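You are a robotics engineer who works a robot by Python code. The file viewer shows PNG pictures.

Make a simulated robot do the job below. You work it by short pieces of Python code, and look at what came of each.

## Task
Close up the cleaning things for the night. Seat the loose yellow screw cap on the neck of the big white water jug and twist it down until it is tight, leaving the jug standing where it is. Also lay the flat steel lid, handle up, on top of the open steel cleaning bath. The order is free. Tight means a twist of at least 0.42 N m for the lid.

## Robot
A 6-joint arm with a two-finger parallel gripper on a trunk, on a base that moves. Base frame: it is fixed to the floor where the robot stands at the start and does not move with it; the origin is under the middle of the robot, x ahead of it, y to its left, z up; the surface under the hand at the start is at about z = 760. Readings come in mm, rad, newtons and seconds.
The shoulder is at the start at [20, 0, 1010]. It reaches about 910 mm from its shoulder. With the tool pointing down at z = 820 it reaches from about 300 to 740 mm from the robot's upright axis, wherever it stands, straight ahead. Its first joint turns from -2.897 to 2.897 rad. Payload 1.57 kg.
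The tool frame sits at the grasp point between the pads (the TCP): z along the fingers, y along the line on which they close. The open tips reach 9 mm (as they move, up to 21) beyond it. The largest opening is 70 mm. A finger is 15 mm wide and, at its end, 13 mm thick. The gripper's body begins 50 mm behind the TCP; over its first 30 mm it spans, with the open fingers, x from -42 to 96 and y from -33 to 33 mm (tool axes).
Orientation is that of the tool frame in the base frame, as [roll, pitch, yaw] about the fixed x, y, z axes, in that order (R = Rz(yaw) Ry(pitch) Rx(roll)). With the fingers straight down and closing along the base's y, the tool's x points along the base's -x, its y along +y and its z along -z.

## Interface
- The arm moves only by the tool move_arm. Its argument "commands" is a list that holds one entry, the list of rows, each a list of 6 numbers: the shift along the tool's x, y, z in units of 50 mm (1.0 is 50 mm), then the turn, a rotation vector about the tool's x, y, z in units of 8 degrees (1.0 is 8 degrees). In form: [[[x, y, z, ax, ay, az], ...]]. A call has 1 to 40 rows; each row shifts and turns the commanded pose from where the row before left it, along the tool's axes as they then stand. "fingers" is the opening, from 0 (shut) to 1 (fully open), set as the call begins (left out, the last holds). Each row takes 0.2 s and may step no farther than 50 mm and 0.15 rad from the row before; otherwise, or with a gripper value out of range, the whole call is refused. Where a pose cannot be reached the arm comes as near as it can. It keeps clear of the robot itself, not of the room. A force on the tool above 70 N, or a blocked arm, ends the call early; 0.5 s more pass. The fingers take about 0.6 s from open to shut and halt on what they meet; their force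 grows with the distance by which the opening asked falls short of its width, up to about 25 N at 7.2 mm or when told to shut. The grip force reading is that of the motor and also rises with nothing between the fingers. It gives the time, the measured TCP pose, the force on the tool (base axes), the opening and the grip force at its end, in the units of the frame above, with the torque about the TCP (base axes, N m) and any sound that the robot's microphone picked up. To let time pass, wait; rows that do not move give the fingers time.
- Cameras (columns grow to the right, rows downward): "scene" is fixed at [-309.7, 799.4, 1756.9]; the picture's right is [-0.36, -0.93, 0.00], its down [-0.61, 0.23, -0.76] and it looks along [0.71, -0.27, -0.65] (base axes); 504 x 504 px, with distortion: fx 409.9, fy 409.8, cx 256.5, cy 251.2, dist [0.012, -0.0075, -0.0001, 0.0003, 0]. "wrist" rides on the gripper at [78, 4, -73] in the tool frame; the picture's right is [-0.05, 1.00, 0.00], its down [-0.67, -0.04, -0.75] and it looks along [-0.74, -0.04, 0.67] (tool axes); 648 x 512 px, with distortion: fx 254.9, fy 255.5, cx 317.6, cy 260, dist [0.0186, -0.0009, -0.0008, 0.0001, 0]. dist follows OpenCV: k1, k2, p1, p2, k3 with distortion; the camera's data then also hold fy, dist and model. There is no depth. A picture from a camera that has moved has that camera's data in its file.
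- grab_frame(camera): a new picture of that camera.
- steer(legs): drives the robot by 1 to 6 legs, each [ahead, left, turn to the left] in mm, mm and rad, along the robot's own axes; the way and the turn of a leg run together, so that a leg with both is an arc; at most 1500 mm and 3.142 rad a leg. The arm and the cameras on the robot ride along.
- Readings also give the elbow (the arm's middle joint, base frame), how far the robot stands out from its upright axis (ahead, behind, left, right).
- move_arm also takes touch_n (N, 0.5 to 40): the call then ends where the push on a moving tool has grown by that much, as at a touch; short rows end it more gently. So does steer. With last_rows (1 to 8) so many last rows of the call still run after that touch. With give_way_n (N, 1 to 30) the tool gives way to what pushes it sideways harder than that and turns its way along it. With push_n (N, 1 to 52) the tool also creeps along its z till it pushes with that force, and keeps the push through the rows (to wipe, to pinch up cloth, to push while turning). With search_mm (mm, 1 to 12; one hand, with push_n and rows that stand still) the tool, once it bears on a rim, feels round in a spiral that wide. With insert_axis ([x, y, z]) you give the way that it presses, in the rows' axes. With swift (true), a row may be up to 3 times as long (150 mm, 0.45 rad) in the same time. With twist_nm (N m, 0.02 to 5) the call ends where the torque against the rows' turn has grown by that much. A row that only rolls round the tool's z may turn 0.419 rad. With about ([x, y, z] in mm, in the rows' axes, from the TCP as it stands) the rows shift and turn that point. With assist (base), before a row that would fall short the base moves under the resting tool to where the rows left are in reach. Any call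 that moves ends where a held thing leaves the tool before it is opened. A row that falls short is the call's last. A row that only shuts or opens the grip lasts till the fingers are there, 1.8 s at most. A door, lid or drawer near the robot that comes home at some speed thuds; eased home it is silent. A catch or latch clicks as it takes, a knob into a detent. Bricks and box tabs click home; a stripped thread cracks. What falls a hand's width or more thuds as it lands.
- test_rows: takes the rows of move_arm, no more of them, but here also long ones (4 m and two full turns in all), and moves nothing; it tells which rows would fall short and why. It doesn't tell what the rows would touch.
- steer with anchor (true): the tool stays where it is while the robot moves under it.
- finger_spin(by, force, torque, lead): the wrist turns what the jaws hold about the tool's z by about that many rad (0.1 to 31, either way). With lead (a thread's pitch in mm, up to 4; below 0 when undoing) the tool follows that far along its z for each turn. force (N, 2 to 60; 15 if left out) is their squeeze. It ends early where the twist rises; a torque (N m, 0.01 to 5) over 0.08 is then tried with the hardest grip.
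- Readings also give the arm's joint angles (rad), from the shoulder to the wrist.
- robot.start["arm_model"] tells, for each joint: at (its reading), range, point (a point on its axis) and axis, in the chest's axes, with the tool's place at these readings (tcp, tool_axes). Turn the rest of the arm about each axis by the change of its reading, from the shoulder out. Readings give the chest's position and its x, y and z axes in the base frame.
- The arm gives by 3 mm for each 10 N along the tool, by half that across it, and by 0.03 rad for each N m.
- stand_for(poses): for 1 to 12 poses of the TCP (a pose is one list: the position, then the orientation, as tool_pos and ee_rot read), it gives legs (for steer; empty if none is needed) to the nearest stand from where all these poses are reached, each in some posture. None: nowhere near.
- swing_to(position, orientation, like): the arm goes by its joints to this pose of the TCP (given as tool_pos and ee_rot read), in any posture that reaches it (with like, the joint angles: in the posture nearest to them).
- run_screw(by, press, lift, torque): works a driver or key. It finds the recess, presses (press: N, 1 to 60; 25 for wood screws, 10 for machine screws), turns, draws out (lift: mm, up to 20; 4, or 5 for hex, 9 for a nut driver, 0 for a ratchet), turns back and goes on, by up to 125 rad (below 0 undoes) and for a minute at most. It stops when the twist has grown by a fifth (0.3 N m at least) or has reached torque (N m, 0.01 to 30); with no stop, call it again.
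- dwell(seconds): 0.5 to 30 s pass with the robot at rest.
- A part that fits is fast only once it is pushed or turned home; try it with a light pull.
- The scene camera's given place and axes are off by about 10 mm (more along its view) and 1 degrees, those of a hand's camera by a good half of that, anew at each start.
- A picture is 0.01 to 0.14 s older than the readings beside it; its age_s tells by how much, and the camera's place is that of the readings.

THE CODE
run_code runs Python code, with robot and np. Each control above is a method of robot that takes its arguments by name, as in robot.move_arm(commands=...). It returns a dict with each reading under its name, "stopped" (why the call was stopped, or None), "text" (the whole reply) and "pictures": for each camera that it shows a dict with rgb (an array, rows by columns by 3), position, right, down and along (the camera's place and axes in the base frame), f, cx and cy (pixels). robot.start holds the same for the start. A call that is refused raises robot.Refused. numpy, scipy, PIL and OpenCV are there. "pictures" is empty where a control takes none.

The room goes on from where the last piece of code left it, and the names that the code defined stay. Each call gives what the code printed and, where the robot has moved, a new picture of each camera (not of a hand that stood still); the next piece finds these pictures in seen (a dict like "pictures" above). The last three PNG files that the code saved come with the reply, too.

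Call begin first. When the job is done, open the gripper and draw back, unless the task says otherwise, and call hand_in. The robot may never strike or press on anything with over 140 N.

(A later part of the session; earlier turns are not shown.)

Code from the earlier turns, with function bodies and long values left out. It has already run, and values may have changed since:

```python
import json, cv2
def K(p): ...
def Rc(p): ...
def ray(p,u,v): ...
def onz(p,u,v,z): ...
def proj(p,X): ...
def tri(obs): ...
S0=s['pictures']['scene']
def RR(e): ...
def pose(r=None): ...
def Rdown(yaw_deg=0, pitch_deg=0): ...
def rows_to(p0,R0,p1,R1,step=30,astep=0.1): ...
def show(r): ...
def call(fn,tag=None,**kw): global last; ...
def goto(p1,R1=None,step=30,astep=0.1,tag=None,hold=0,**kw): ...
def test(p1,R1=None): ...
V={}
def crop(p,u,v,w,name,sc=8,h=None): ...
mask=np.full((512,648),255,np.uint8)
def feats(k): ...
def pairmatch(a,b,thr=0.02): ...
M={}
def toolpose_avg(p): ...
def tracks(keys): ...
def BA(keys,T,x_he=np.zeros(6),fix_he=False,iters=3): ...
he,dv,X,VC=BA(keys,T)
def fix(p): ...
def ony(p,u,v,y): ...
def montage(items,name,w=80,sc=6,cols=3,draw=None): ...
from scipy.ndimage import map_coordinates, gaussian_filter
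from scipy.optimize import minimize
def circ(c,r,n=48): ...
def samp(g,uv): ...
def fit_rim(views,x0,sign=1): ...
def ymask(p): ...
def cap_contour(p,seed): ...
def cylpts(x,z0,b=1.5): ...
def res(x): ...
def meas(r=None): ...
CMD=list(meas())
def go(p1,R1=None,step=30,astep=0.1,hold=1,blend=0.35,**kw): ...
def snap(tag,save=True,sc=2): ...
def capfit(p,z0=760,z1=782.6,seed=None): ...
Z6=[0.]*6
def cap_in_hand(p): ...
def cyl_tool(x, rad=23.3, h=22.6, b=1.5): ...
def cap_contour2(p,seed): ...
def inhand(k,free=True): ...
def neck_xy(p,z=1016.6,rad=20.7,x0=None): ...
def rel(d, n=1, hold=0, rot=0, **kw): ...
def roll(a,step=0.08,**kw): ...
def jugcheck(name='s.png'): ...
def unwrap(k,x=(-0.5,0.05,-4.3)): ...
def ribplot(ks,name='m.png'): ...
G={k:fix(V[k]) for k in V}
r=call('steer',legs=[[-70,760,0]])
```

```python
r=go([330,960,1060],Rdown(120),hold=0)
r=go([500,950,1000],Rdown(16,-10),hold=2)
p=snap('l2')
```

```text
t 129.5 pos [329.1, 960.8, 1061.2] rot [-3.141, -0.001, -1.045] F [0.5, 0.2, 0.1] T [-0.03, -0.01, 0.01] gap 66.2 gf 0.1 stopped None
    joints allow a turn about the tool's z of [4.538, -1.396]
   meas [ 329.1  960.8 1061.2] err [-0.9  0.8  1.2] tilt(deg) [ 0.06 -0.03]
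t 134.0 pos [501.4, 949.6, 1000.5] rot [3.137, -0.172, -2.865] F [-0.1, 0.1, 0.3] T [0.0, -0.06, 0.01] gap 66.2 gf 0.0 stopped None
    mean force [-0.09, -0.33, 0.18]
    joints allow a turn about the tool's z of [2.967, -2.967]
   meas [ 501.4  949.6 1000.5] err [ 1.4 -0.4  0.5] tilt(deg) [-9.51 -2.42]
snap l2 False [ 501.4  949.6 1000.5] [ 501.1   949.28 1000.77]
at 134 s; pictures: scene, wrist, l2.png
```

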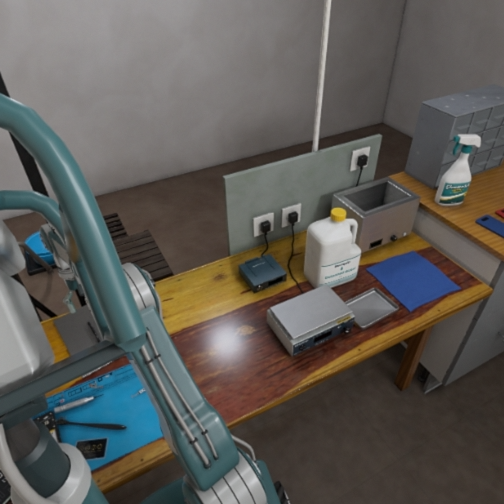

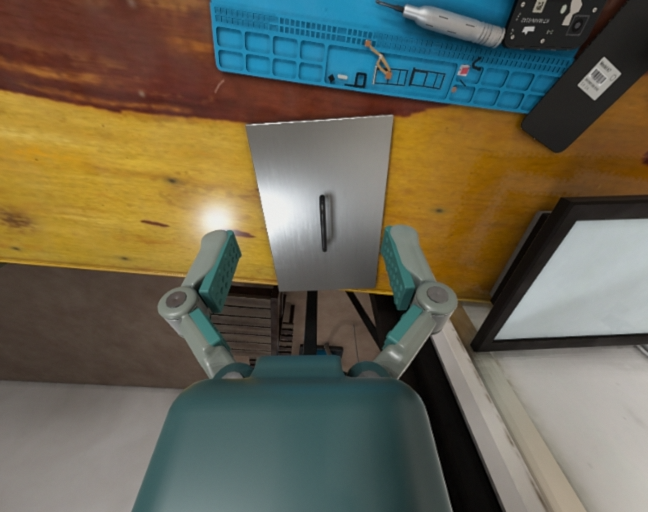

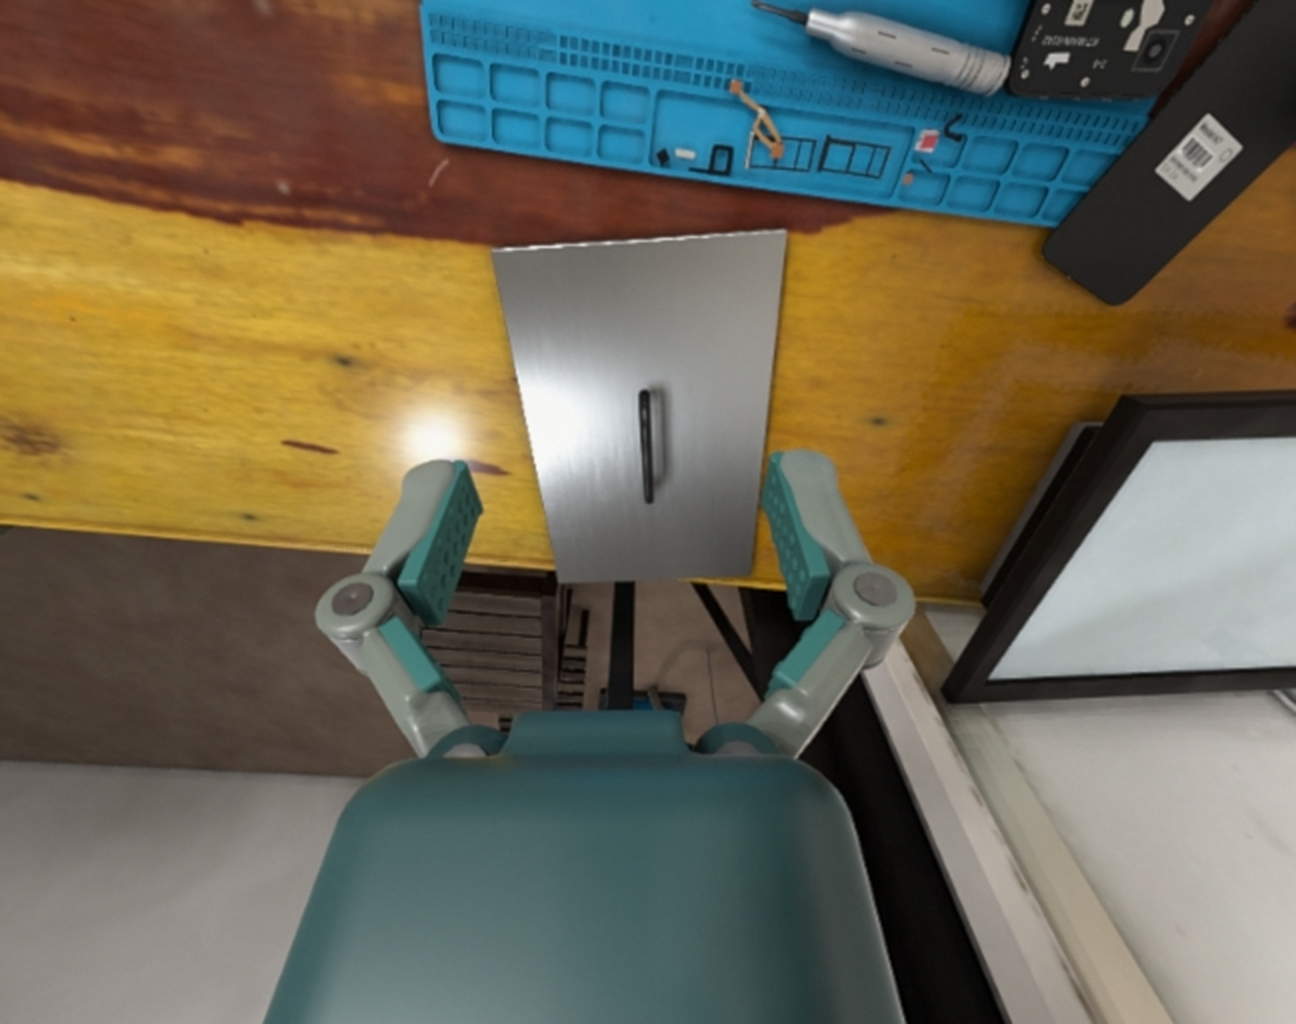

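```python
L2=fix(V['l2'])
print([onz(L2,u/2-.25,v/2-.25,762) for u,v in[(492,249),(787,230),(751,574),(557,582)]])
r=go([610,900,900],Rdown(100,0),hold=2)
L3=snap('l3')
r=go([600,935,830],Rdown(106,0),hold=2)
L4=snap('l4')
```

```text
[array([510.07, 868.07, 762.  ]), array([ 461.67, 1029.  ,  762.  ]), array([ 713.25, 1105.56,  762.  ]), array([764.22, 941.68, 762.  ])]
t 137.6 pos [609.6, 899.6, 900.9] rot [-3.141, 0.002, -1.39] F [-1.0, 0.4, 0.1] T [0.02, -0.03, -0.01] gap 66.2 gf 0.1 stopped None
    mean force [0.32, -0.26, -0.04]
    joints allow a turn about the tool's z of [4.538, -1.396]
   meas [609.6 899.6 900.9] err [-0.4 -0.4  0.9] tilt(deg) [0.01 0.12]
snap l3 False [609.6 899.6 900.9] [610.25 898.75 900.12]
t 139.0 pos [599.1, 933.7, 829.6] rot [-3.137, -0.003, -1.295] F [0.1, 0.5, -0.2] T [0.03, 0.0, -0.01] gap 66.2 gf 0.1 stopped None
    mean force [0.33, -0.03, -0.4]
    joints allow a turn about the tool's z of [4.538, -1.396]
   meas [599.1 933.7 829.6] err [-0.9 -1.3 -0.4] tilt(deg) [ 0.3  -0.09]
snap l4 False [599.1 933.7 829.6] [599.21 933.39 830.12]
at 139 s; pictures: scene, wrist, l3.png, l4.png
```

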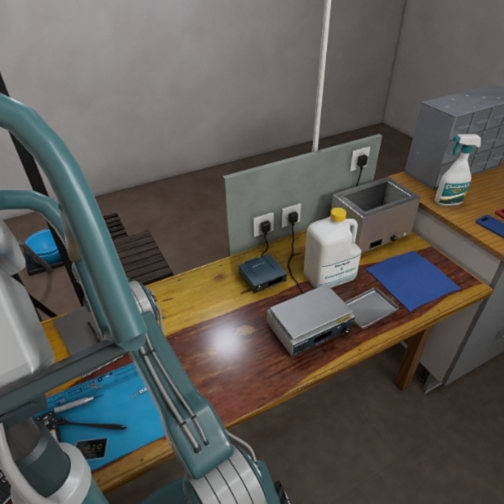

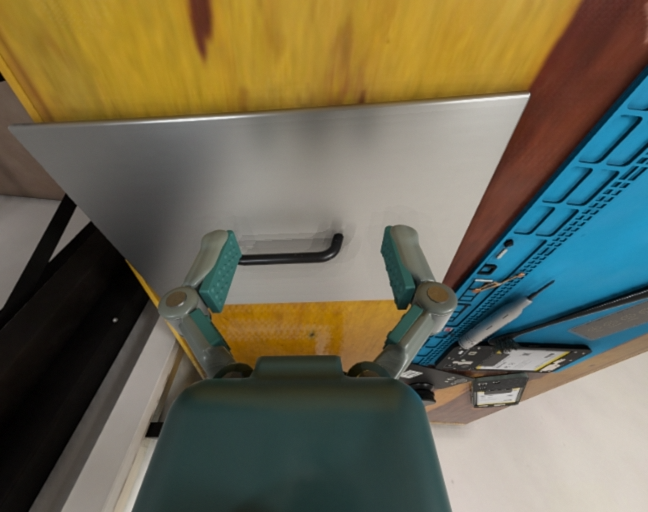

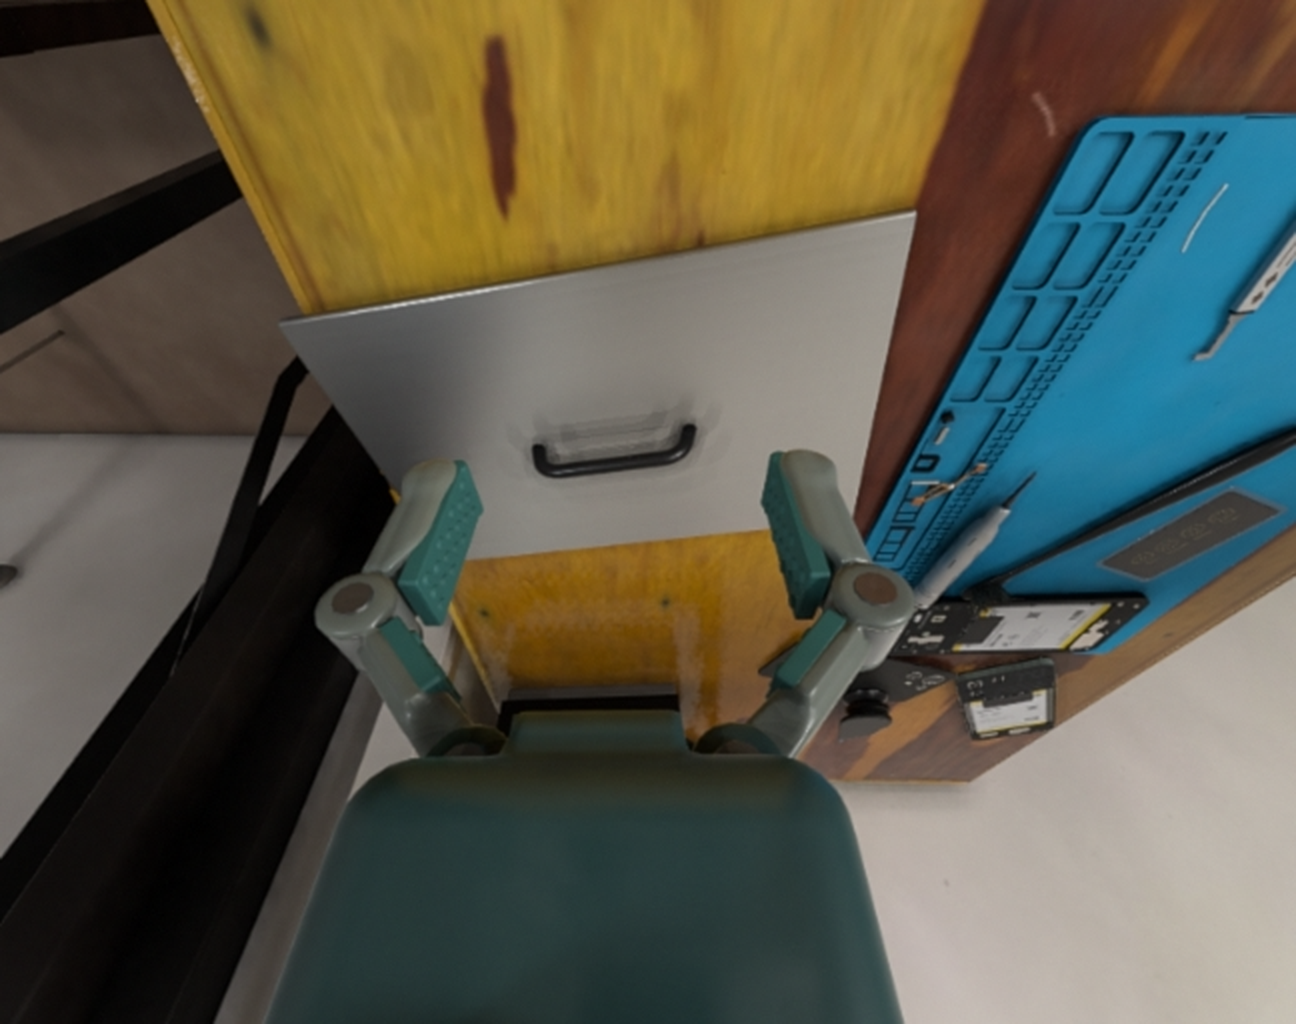

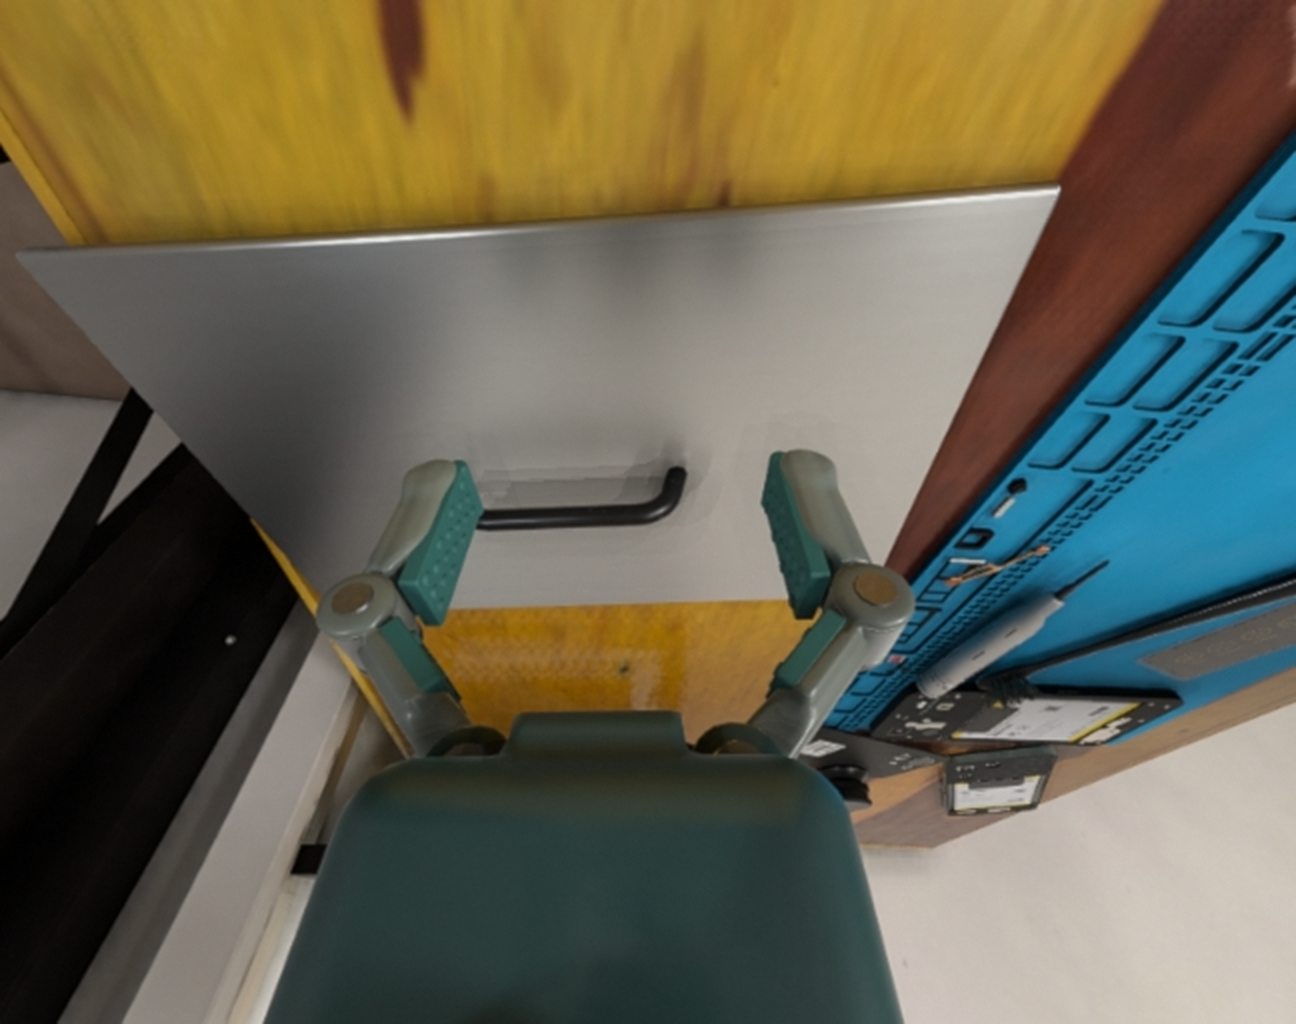

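```python
h=lambda p,u,v:(p,u/2-.25,v/2-.25)
A=tri([h(L2,493,251),h(L3,916,213),h(L4,1060,188)]);B=tri([h(L2,557,582),h(L3,279,324),h(L4,16,255)]);print(A,B)
zl=(A[0][2]+B[0][2])/2
C_=[onz(L2,u/2-.25,v/2-.25,zl) for u,v in[(493,251),(787,231),(751,574),(557,582)]];print(C_,np.mean(C_,0))
d=(C_[3]-C_[0])+(C_[2]-C_[1]);print('yaw',np.degrees(np.arctan2(d[1],d[0])),np.linalg.norm(d)/2,np.linalg.norm(C_[1]-C_[0]))
d=B[0]-A[0];print('yaw',np.degrees(np.arctan2(d[1],d[0])))
f1=onz(L3,689/2-.25,430/2-.25,zl);f2=onz(L3,539/2-.25,450/2-.25,zl);print('feet',f1,f2,(f1+f2)/2,onz(L4,677/2-.25,473/2-.25,zl))
LC=(f1+f2)/2;yw=np.radians(16.5);nrm=np.array([-np.sin(yw),np.cos(yw),0])
def onplane(p,u,v,X0,n):
    o,d=ray(p,u/2-.25,v/2-.25);return o+d*((X0-o)@n)/(d@n)
for p,u,v in[(L3,615,464.5),(L4,560,517.5),(L4,560,507),(L4,560,528)]: print(onplane(p,u,v,LC,nrm))
for z in(780,785,790): print(z,onz(L2,647/2-.25,455/2-.25,z))
```

```text
(array([508.95, 868.25, 767.31]), [1.8, 1.5, 0.4]) (array([752.2 , 941.15, 772.97]), [0.9, 1.0, 0.7])
[array([509.15, 870.45, 770.14]), array([ 461.51, 1026.98,  770.14]), array([ 706.42, 1101.46,  770.14]), array([756.13, 941.63, 770.14])] [608.3  985.13 770.14]
yaw 16.494922964957627 256.5083584779107 163.62109812474938
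yaw 16.683315412493503
feet [569.77 971.52 770.14] [644.46 995.19 770.14] [607.11 983.36 770.14] [571.13 971.53 770.14]
[605.24 982.8  789.32]
[609.61 984.09 789.49]
[610.16 984.26 784.47]
[609.07 983.94 794.32]
780 [609.69 985.33 780.  ]
785 [606.92 984.6  785.  ]
790 [604.15 983.86 790.  ]
at 139 s; pictures: none, as the robot has not moved
```

```python
r=go([560,940,860],Rdown(60,0),hold=2)
L5=snap('l5')
r=go([560,970,860],Rdown(16.5,0),hold=2)
L6=snap('l6')
lk=['l2','l3','l4','l5','l6']
for k in lk: feats(k)
for i,a in enumerate(lk):
    for b in lk[i+1:]: M[a,b]=pairmatch(a,b,0.03);print(a,b,len(M[a,b]))
```

```text
t 141.2 pos [559.6, 941.3, 860.0] rot [-3.14, 0.0, -2.096] F [0.0, 0.6, 0.8] T [-0.02, 0.0, 0.0] gap 66.2 gf 0.2 stopped None
    mean force [-0.29, 0.01, 0.19]
    joints allow a turn about the tool's z of [3.665, -2.269]
   meas [559.6 941.3 860. ] err [-0.4  1.3  0. ] tilt(deg) [ 0.08 -0.05]
snap l5 False [559.6 941.3 860. ] [559.75 940.67 860.25]
t 143.3 pos [560.5, 970.8, 862.6] rot [-3.141, -0.001, -2.85] F [0.5, -1.2, 0.8] T [-0.03, 0.02, 0.02] gap 66.2 gf 0.2 stopped None
    mean force [-0.01, 0.15, -0.27]
    joints allow a turn about the tool's z of [2.967, -2.967]
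   meas [560.5 970.8 862.6] err [0.5 0.8 2.6] tilt(deg) [-0.05 -0.05]
snap l6 False [560.5 970.8 862.6] [559.91 970.52 861.83]
l2 l3 12
l2 l4 4
l2 l5 38
l2 l6 45
l3 l4 168
l3 l5 37
l3 l6 2
l4 l5 12
l4 l6 1
l5 l6 16
at 143 s; pictures: scene, wrist, l5.png, l6.png
```

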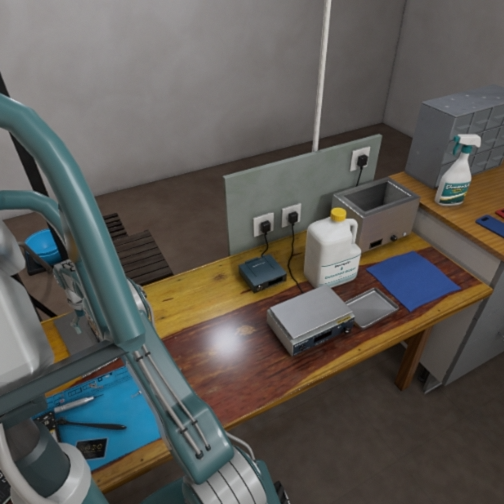

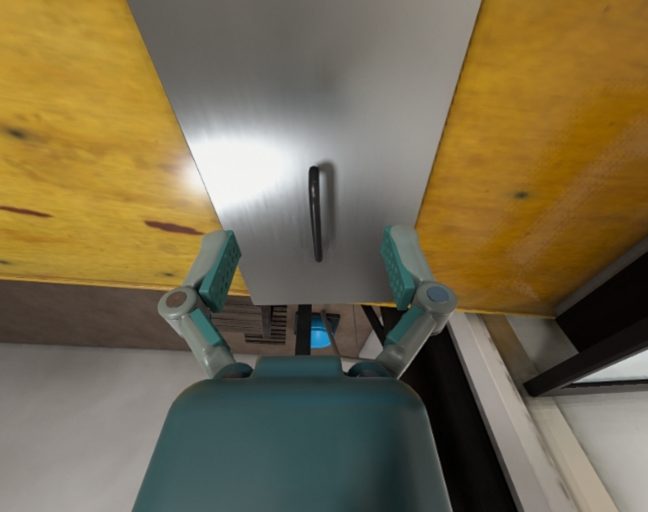

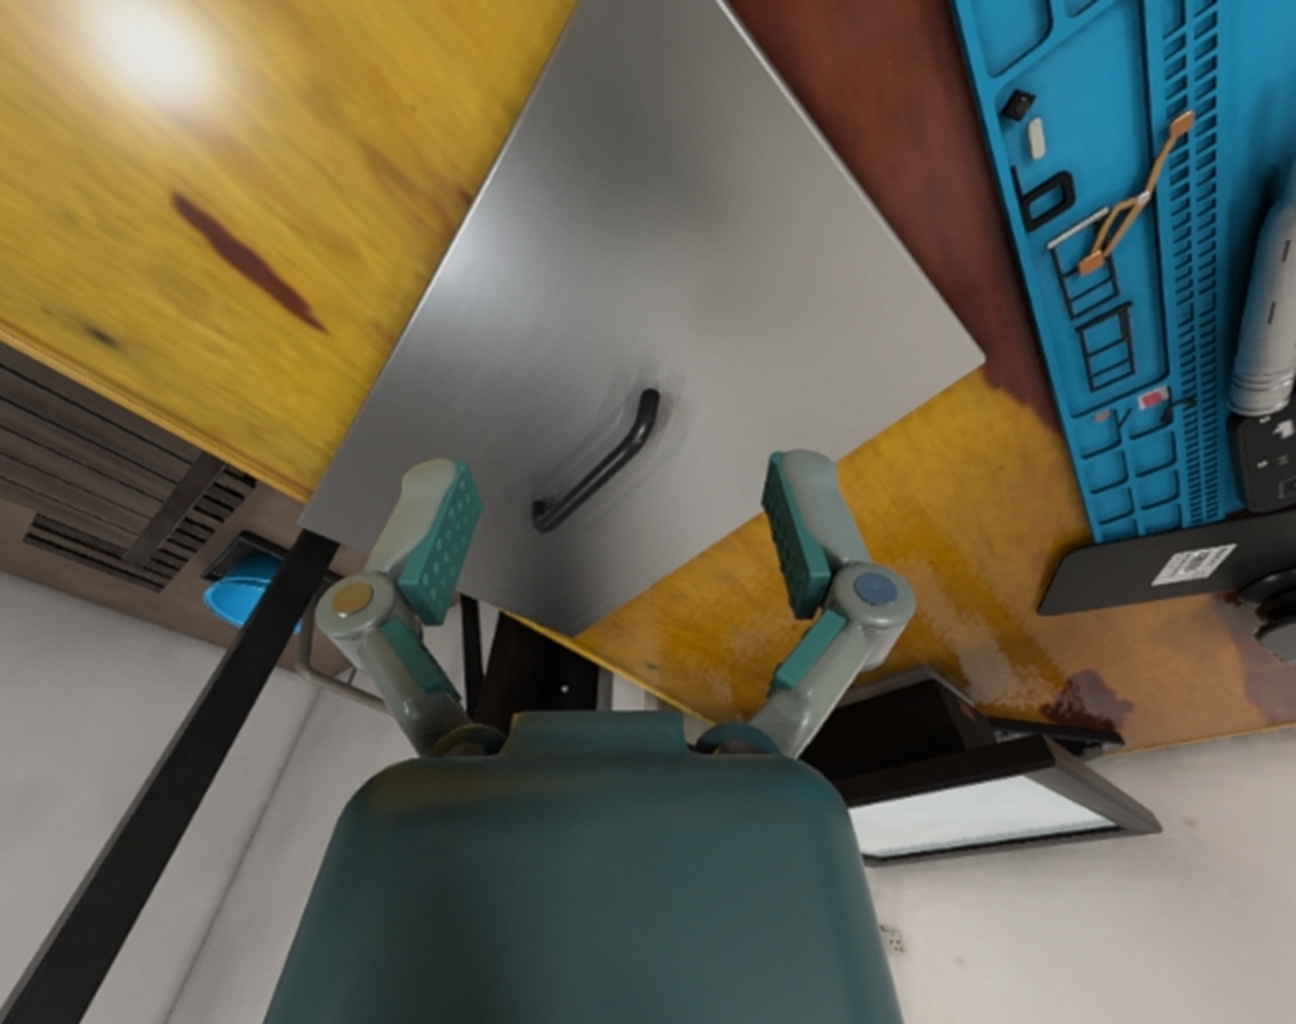

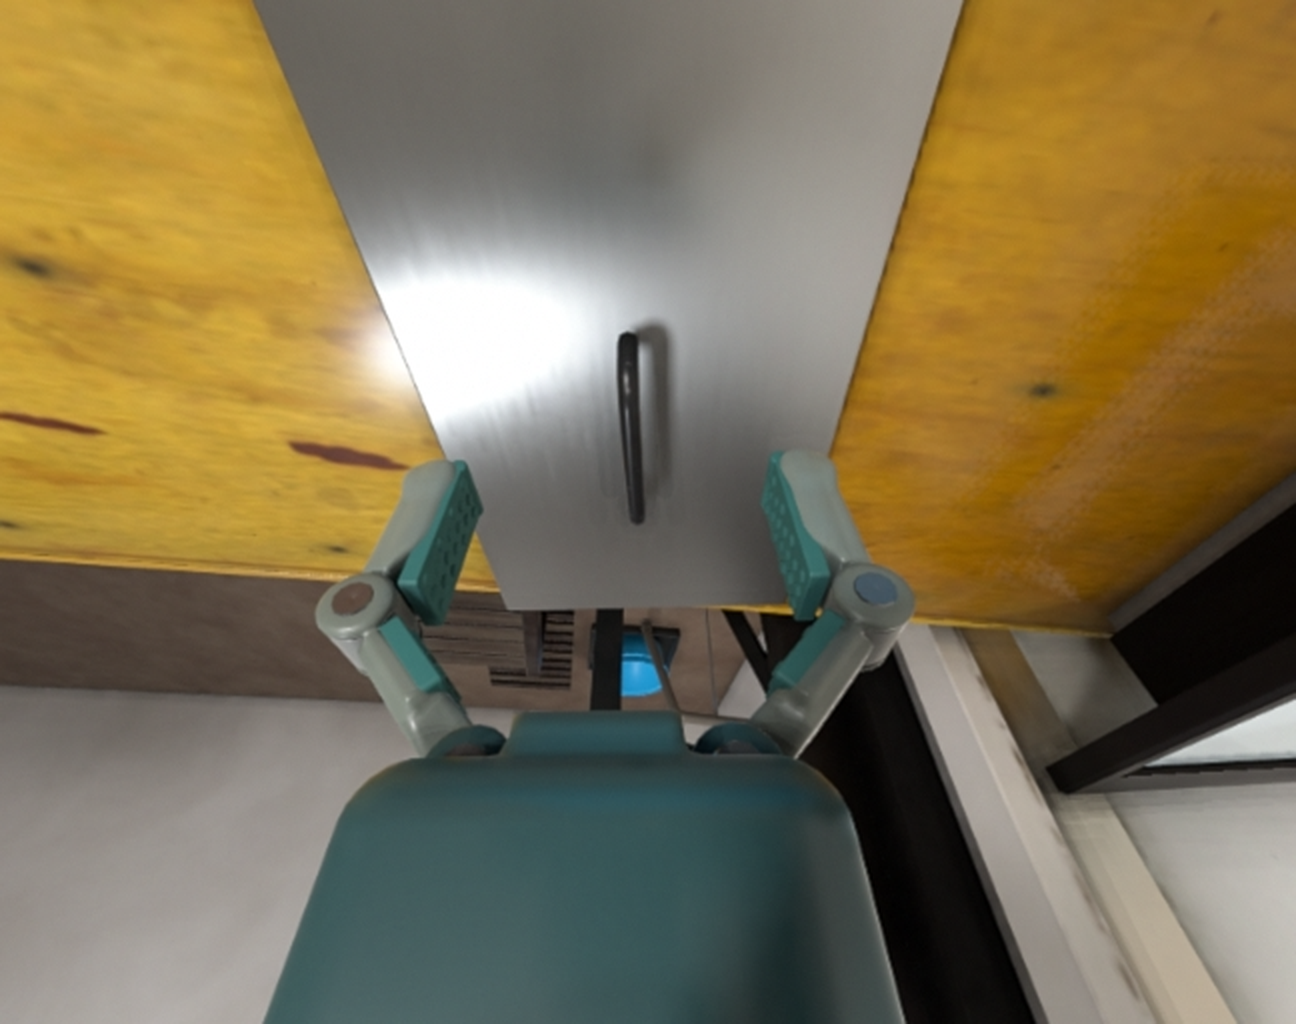

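```python
print('A',tri([h(L2,493,251),h(L3,916,213),h(L4,1060,188)]))
print('B',tri([h(L2,557,582),h(L3,279,324),h(L4,16,255),h(L5,299,523),h(L6,508,609)]))
print('C',tri([h(L2,751,574),h(L5,574,637)]))
print('D',tri([h(L2,787,231),h(L5,986,359)]))
print('foot',tri([h(L2,644,395),h(L3,689,430),h(L4,677,473),h(L5,650,397),h(L6,628,340)]))
print('table marks',tri([h(L2,343,361),h(L3,260,33),h(L5,100,337),h(L6,33,267)]),tri([h(L2,877,421),h(L3,665,602),h(L4,624,667),h(L6,1043,390)]))
def rect(x,n=25):
    cx,cy,z,yw,L,W=x;c,s_=np.cos(np.radians(yw)),np.sin(np.radians(yw));t=np.linspace(-.47,.47,n);o=np.full(n,.5)
    P=np.vstack([np.c_[t*L,o*W],np.c_[t*L,-o*W],np.c_[o*L,t*W],np.c_[-o*L,t*W]])
    return np.c_[cx+c*P[:,0]-s_*P[:,1],cy+s_*P[:,0]+c*P[:,1],np.full(len(P),z)]
LV=[L2,L3,L4,L5,L6]
SAT=[gaussian_filter((p['rgb'][...,0].astype(float)-p['rgb'][...,2])/(p['rgb'].astype(float).sum(2)+30),0.7) for p in LV]
mk=mask.astype(float)/255
def f(x):
    sc=0
    for p,g in zip(LV,SAT):
        a=proj(p,rect(x+[0,0,0,0,2,2]));b=proj(p,rect(x-[0,0,0,0,2,2]))
        ok=(samp(mk,a)>.9)&(a[:,0]>1)&(a[:,0]<646)&(a[:,1]>1)
        sc+=((samp(g,a)-samp(g,b))*ok).sum()
    return -sc
for z0 in(764,770):
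    x0=np.array([608.3+(770-z0)*.4,985.1,z0,16.5,256.5+(770-z0)*.8,163.6+(770-z0)*.6])
    o=minimize(f,x0,method='Nelder-Mead',options=dict(initial_simplex=np.vstack([x0,x0+np.diag([1,1,1,.3,1,1])]),maxiter=3000));print(o.x,o.fun)
LID=o.x
```

```text
A (array([508.95, 868.25, 767.31]), [1.8, 1.5, 0.4])
B (array([754.89, 943.03, 769.22]), [2.1, 1.3, 1.1, 1.3, 1.2])
C (array([ 707.99, 1103.02,  767.08]), [0.8, 0.8])
D (array([ 460.51, 1026.96,  767.03]), [1.5, 1.5])
foot (array([570.37, 973.51, 768.37]), [1.8, 1.2, 0.4, 0.4, 0.7])
table marks (array([591.44, 842.03, 862.38]), [42.8, 76.1, 25.8, 49.3]) (array([ 553.79, 1137.09,  761.91]), [1.5, 2.1, 1.1, 1.3])
[608.17 984.92 767.44  16.85 260.8  167.44] -48.436314105739726
[606.65 984.69 767.18  16.94 258.11 167.67] -47.19787374933889
at 143 s; pictures: none, as the robot has not moved
```

```python
test([607.8,984.9,795],Rdown(16.8))
r=go([607.8,984.9,835],Rdown(16.8),hold=2,fingers=0.42)
p=snap('l7',save=False)
bar=np.array([[607.8+t*np.cos(np.radians(16.8)),984.9+t*np.sin(np.radians(16.8)),788.5] for t in np.linspace(-30,30,7)])
feet=np.array([[607.8+t*np.cos(np.radians(16.8)),984.9+t*np.sin(np.radians(16.8)),767.5] for t in(-39.5,39.5)])
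r=go([607.8,984.9,796],Rdown(16.8),step=4,hold=2,touch_n=4)
q=snap('l8')
montage([('l7',p,bar[3]),('l8',q,bar[3])],'m.png',w=220,sc=4,cols=2,draw=[bar,feet])
```

```text
every row is in reach
t 144.4 pos [607.6, 985.9, 835.2] rot [-3.141, -0.003, -2.85] F [0.2, -0.4, 0.4] T [0.01, -0.01, -0.03] gap 29.4 gf 0.3 stopped None
    mean force [0.42, 0.3, 0.19]
    joints allow a turn about the tool's z of [2.967, -2.967]
   meas [607.6 985.9 835.2] err [-0.2  1.   0.2] tilt(deg) [-0.15 -0.08]
snap l7 False [607.6 985.9 835.2] [607.51 985.04 834.94]
t 146.9 pos [608.6, 984.7, 795.8] rot [-3.141, -0.003, -2.85] F [-1.0, 0.1, 0.3] T [0.03, 0.03, -0.03] gap 29.4 gf 0.1 stopped None
    mean force [0.07, 0.03, -0.06]
    joints allow a turn about the tool's z of [2.967, -2.967]
   meas [608.6 984.7 795.8] err [ 0.8 -0.2 -0.2] tilt(deg) [-0.15 -0.08]
snap l8 False [608.6 984.7 795.8] [608.7  984.44 795.87]
at 147 s; pictures: scene, wrist, l8.png, m.png
```

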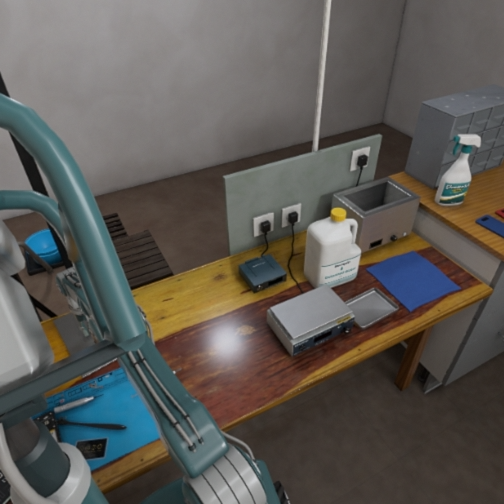

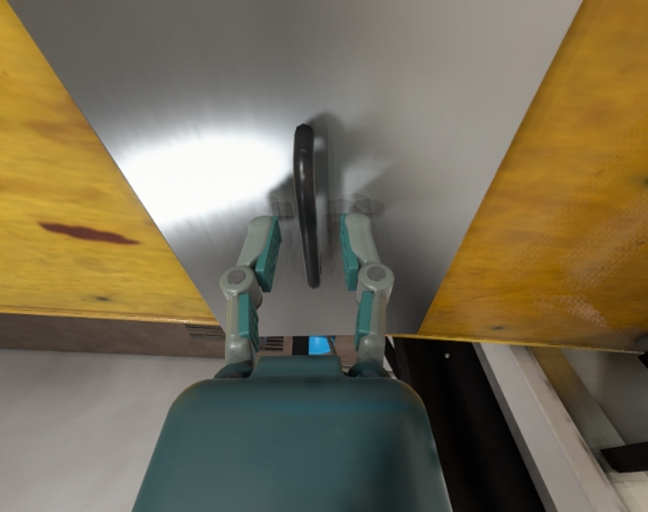

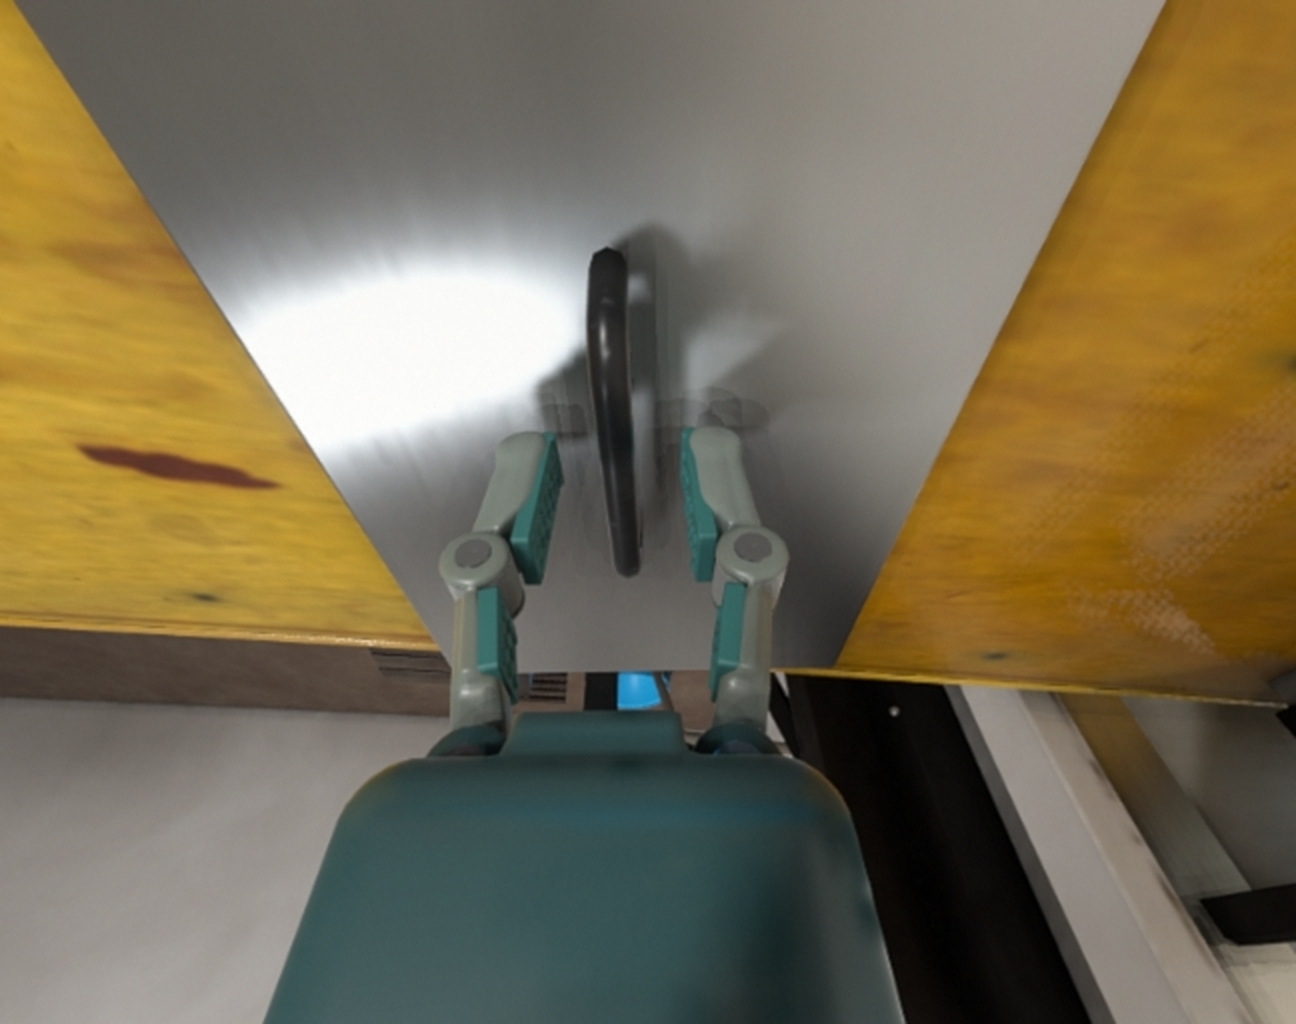

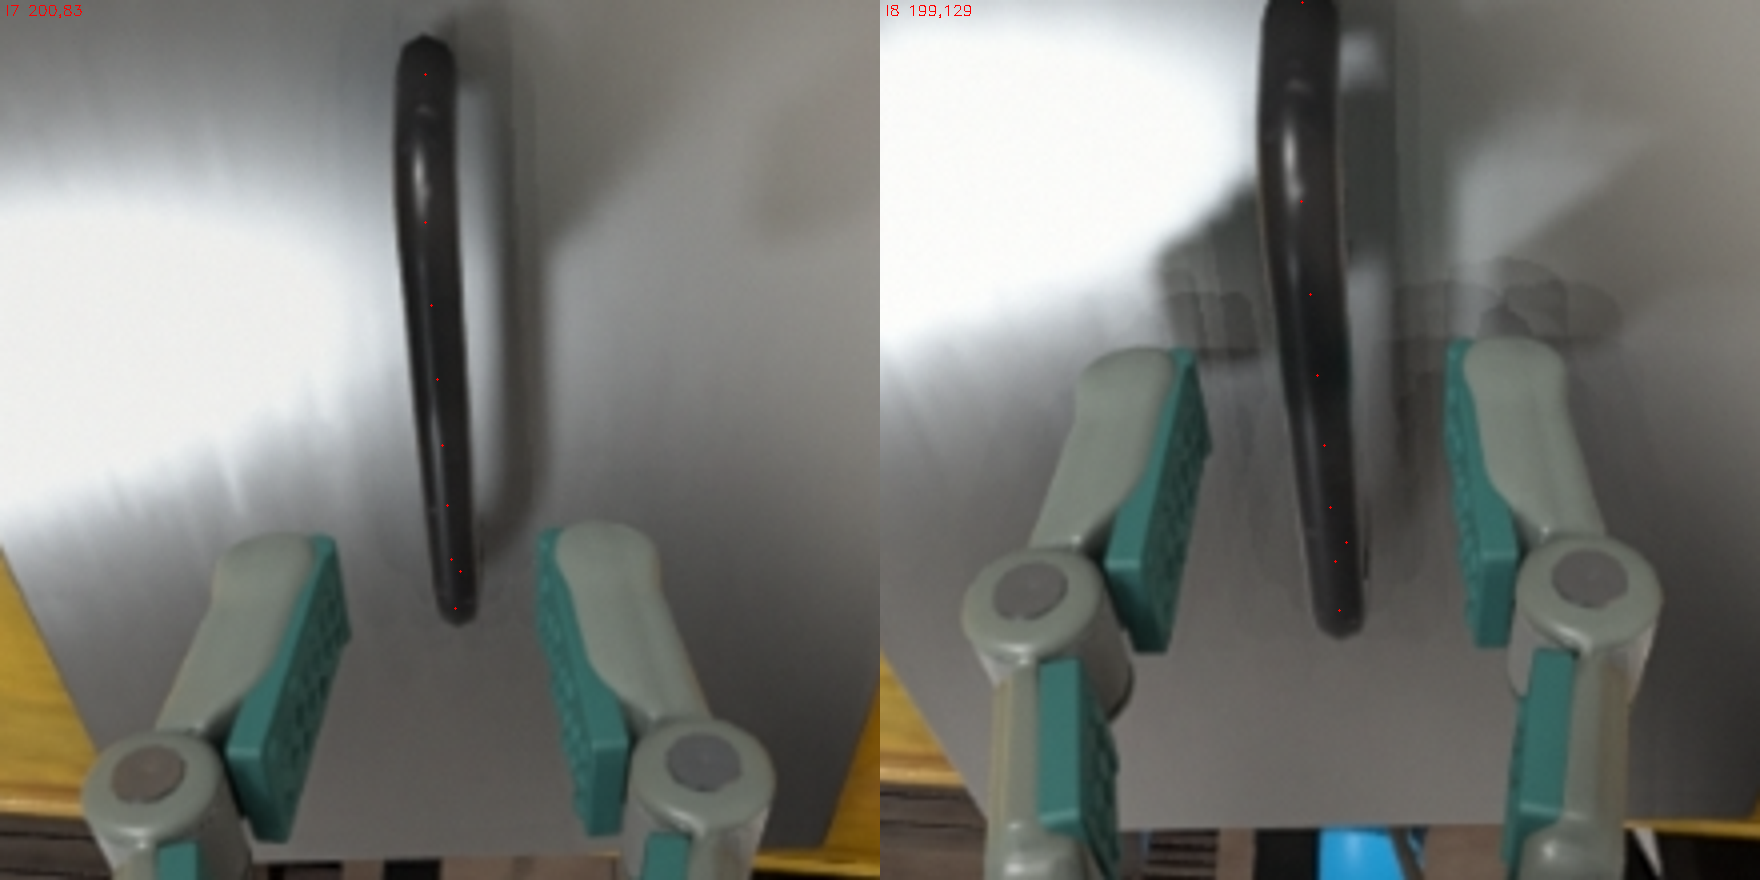

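```python
r=go([607.8,984.9,794],Rdown(16.8),hold=1,fingers=0.2)
r=call('move_arm',commands=[[Z6]*6],fingers=0.0)
G0=snap('l9',save=False)
r=go([607.8,984.9,816],Rdown(16.8),step=3,hold=4,blend=0)
G1=snap('l10')
```

```text
t 147.5 pos [607.6, 985.1, 794.0] rot [3.135, 0.005, -2.852] F [-0.7, -0.4, 0.1] T [0.0, -0.03, 0.04] gap 14.0 gf 0.2 stopped None
    joints allow a turn about the tool's z of [2.967, -2.967]
   meas [607.6 985.1 794. ] err [-0.2  0.2  0. ] tilt(deg) [0.17 0.44]
t 149.0 pos [609.2, 985.7, 794.0] rot [3.137, 0.001, -2.853] F [0.0, 0.0, 0.9] T [0.01, 0.04, 0.04] gap 7.6 gf 25.0 stopped None
    mean force [-0.64, 0.38, 0.31]
    joints allow a turn about the tool's z of [2.967, -2.967]
snap l9 False [609.2 985.7 794. ] [608.91 985.48 793.67]
t 151.5 pos [607.9, 985.4, 816.8] rot [3.137, 0.001, -2.853] F [0.5, -0.9, -2.0] T [0.0, 0.01, 0.01] gap 7.6 gf 24.7 stopped None
    mean force [-0.14, 0.09, -2.08]
    joints allow a turn about the tool's z of [2.967, -2.967]
   meas [607.9 985.4 816.8] err [0.1 0.5 0.8] tilt(deg) [-0.02  0.27]
snap l10 False [607.9 985.4 816.8] [608.61 985.49 816.6 ]
at 152 s; pictures: scene, wrist, l10.png
```

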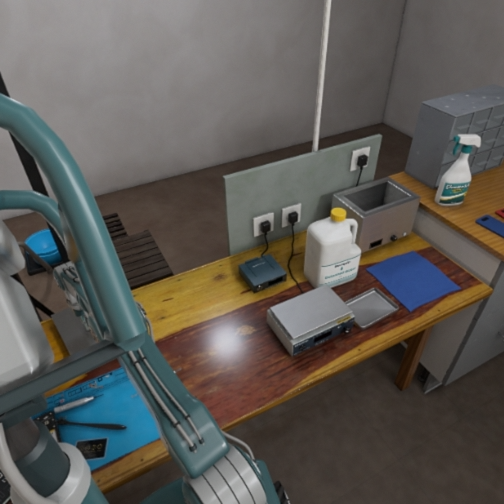

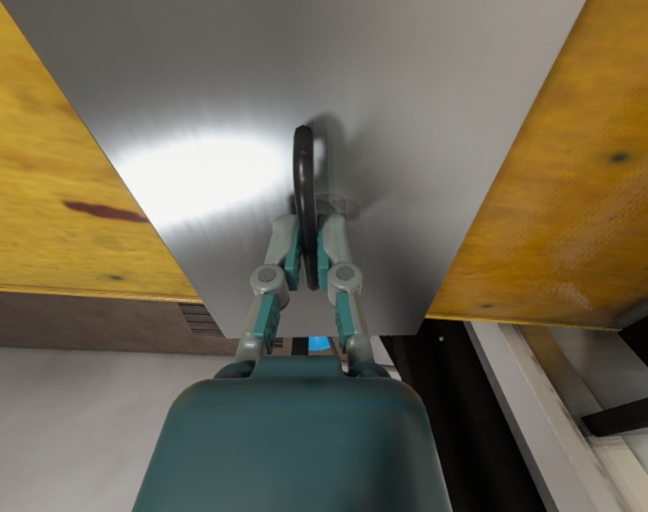

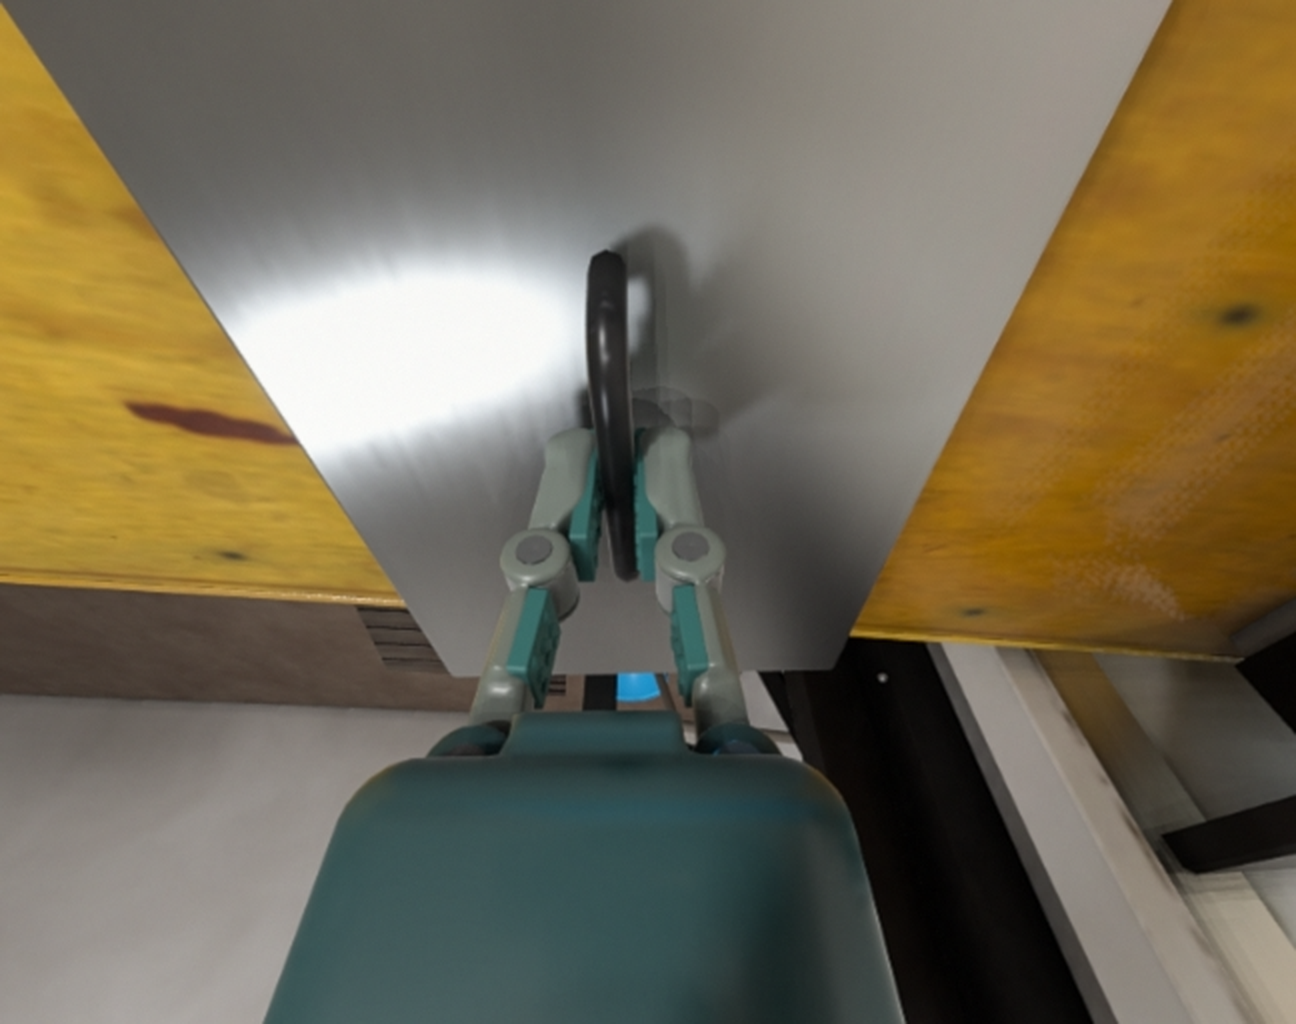

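```python
r=go([590,975,900],Rdown(16.8),step=15,hold=0)
r=go([430,800,1120],Rdown(0),step=20,hold=2)
G2=snap('l11',save=False)
obj=np.array([[631.7,51,939],[800.4,74.2,940],[667.7,-214.2,939],[837.3,-193.8,939],[580.3,188.9,1016.4],[351,606.5,782.6],[508.9,868.3,767.3],[754.9,943,767.5],[708,1103,767.1],[460.5,1027,767]],float)
img=(np.array([[1090,652],[1000,583],[1260,592],[1167,532],[1015,650],[718,1076],[413,1043],[315,893],[160,962],[247,1133]],float)+.5)/3-.5
R0=Rc(S0).T;rv=cv2.Rodrigues(R0)[0];tv=(-R0@S0['position']).reshape(3,1)
ok,rv,tv=cv2.solvePnP(obj,img,K(S0),S0['dist'],rv,tv,True)
Rs=cv2.Rodrigues(rv)[0];SC=dict(S0);SC['position']=(-Rs.T@tv).ravel();SC['right'],SC['down'],SC['along']=Rs
print(SC['position'],np.abs(proj(SC,obj)-img).max())
sc=robot.grab_frame(camera='scene')['pictures']['scene']
crop(sc,420,350,160,'s.png',sc=6)
crop(S0,400,430,160,'s0.png',sc=6)
```

```text
t 153.2 pos [589.6, 974.5, 901.1] rot [3.138, 0.004, -2.847] F [-1.1, 0.3, -1.8] T [-0.02, -0.02, -0.02] gap 7.6 gf 24.9 stopped None
    joints allow a turn about the tool's z of [2.967, -2.967]
   meas [589.6 974.5 901.1] err [-0.4 -0.5  1.1] tilt(deg) [0.16 0.26]
t 157.1 pos [427.5, 798.8, 1120.7] rot [3.14, 0.002, -3.136] F [0.1, 0.8, -1.4] T [0.01, 0.03, 0.0] gap 7.6 gf 25.2 stopped None
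    mean force [-0.4, -0.26, -1.5]
    joints allow a turn about the tool's z of [2.793, -2.967]
   meas [ 427.5  798.8 1120.7] err [-2.5 -1.2  0.7] tilt(deg) [0.11 0.09]
snap l11 False [ 427.5  798.8 1120.7] [ 428.26  799.06 1120.79]
[-319.87  799.74 1760.5 ] 0.7765060795045997
s.png origin 340 270 scale 6
s0.png origin 320 350 scale 6
at 157 s; pictures: scene, wrist, s.png, s0.png
```

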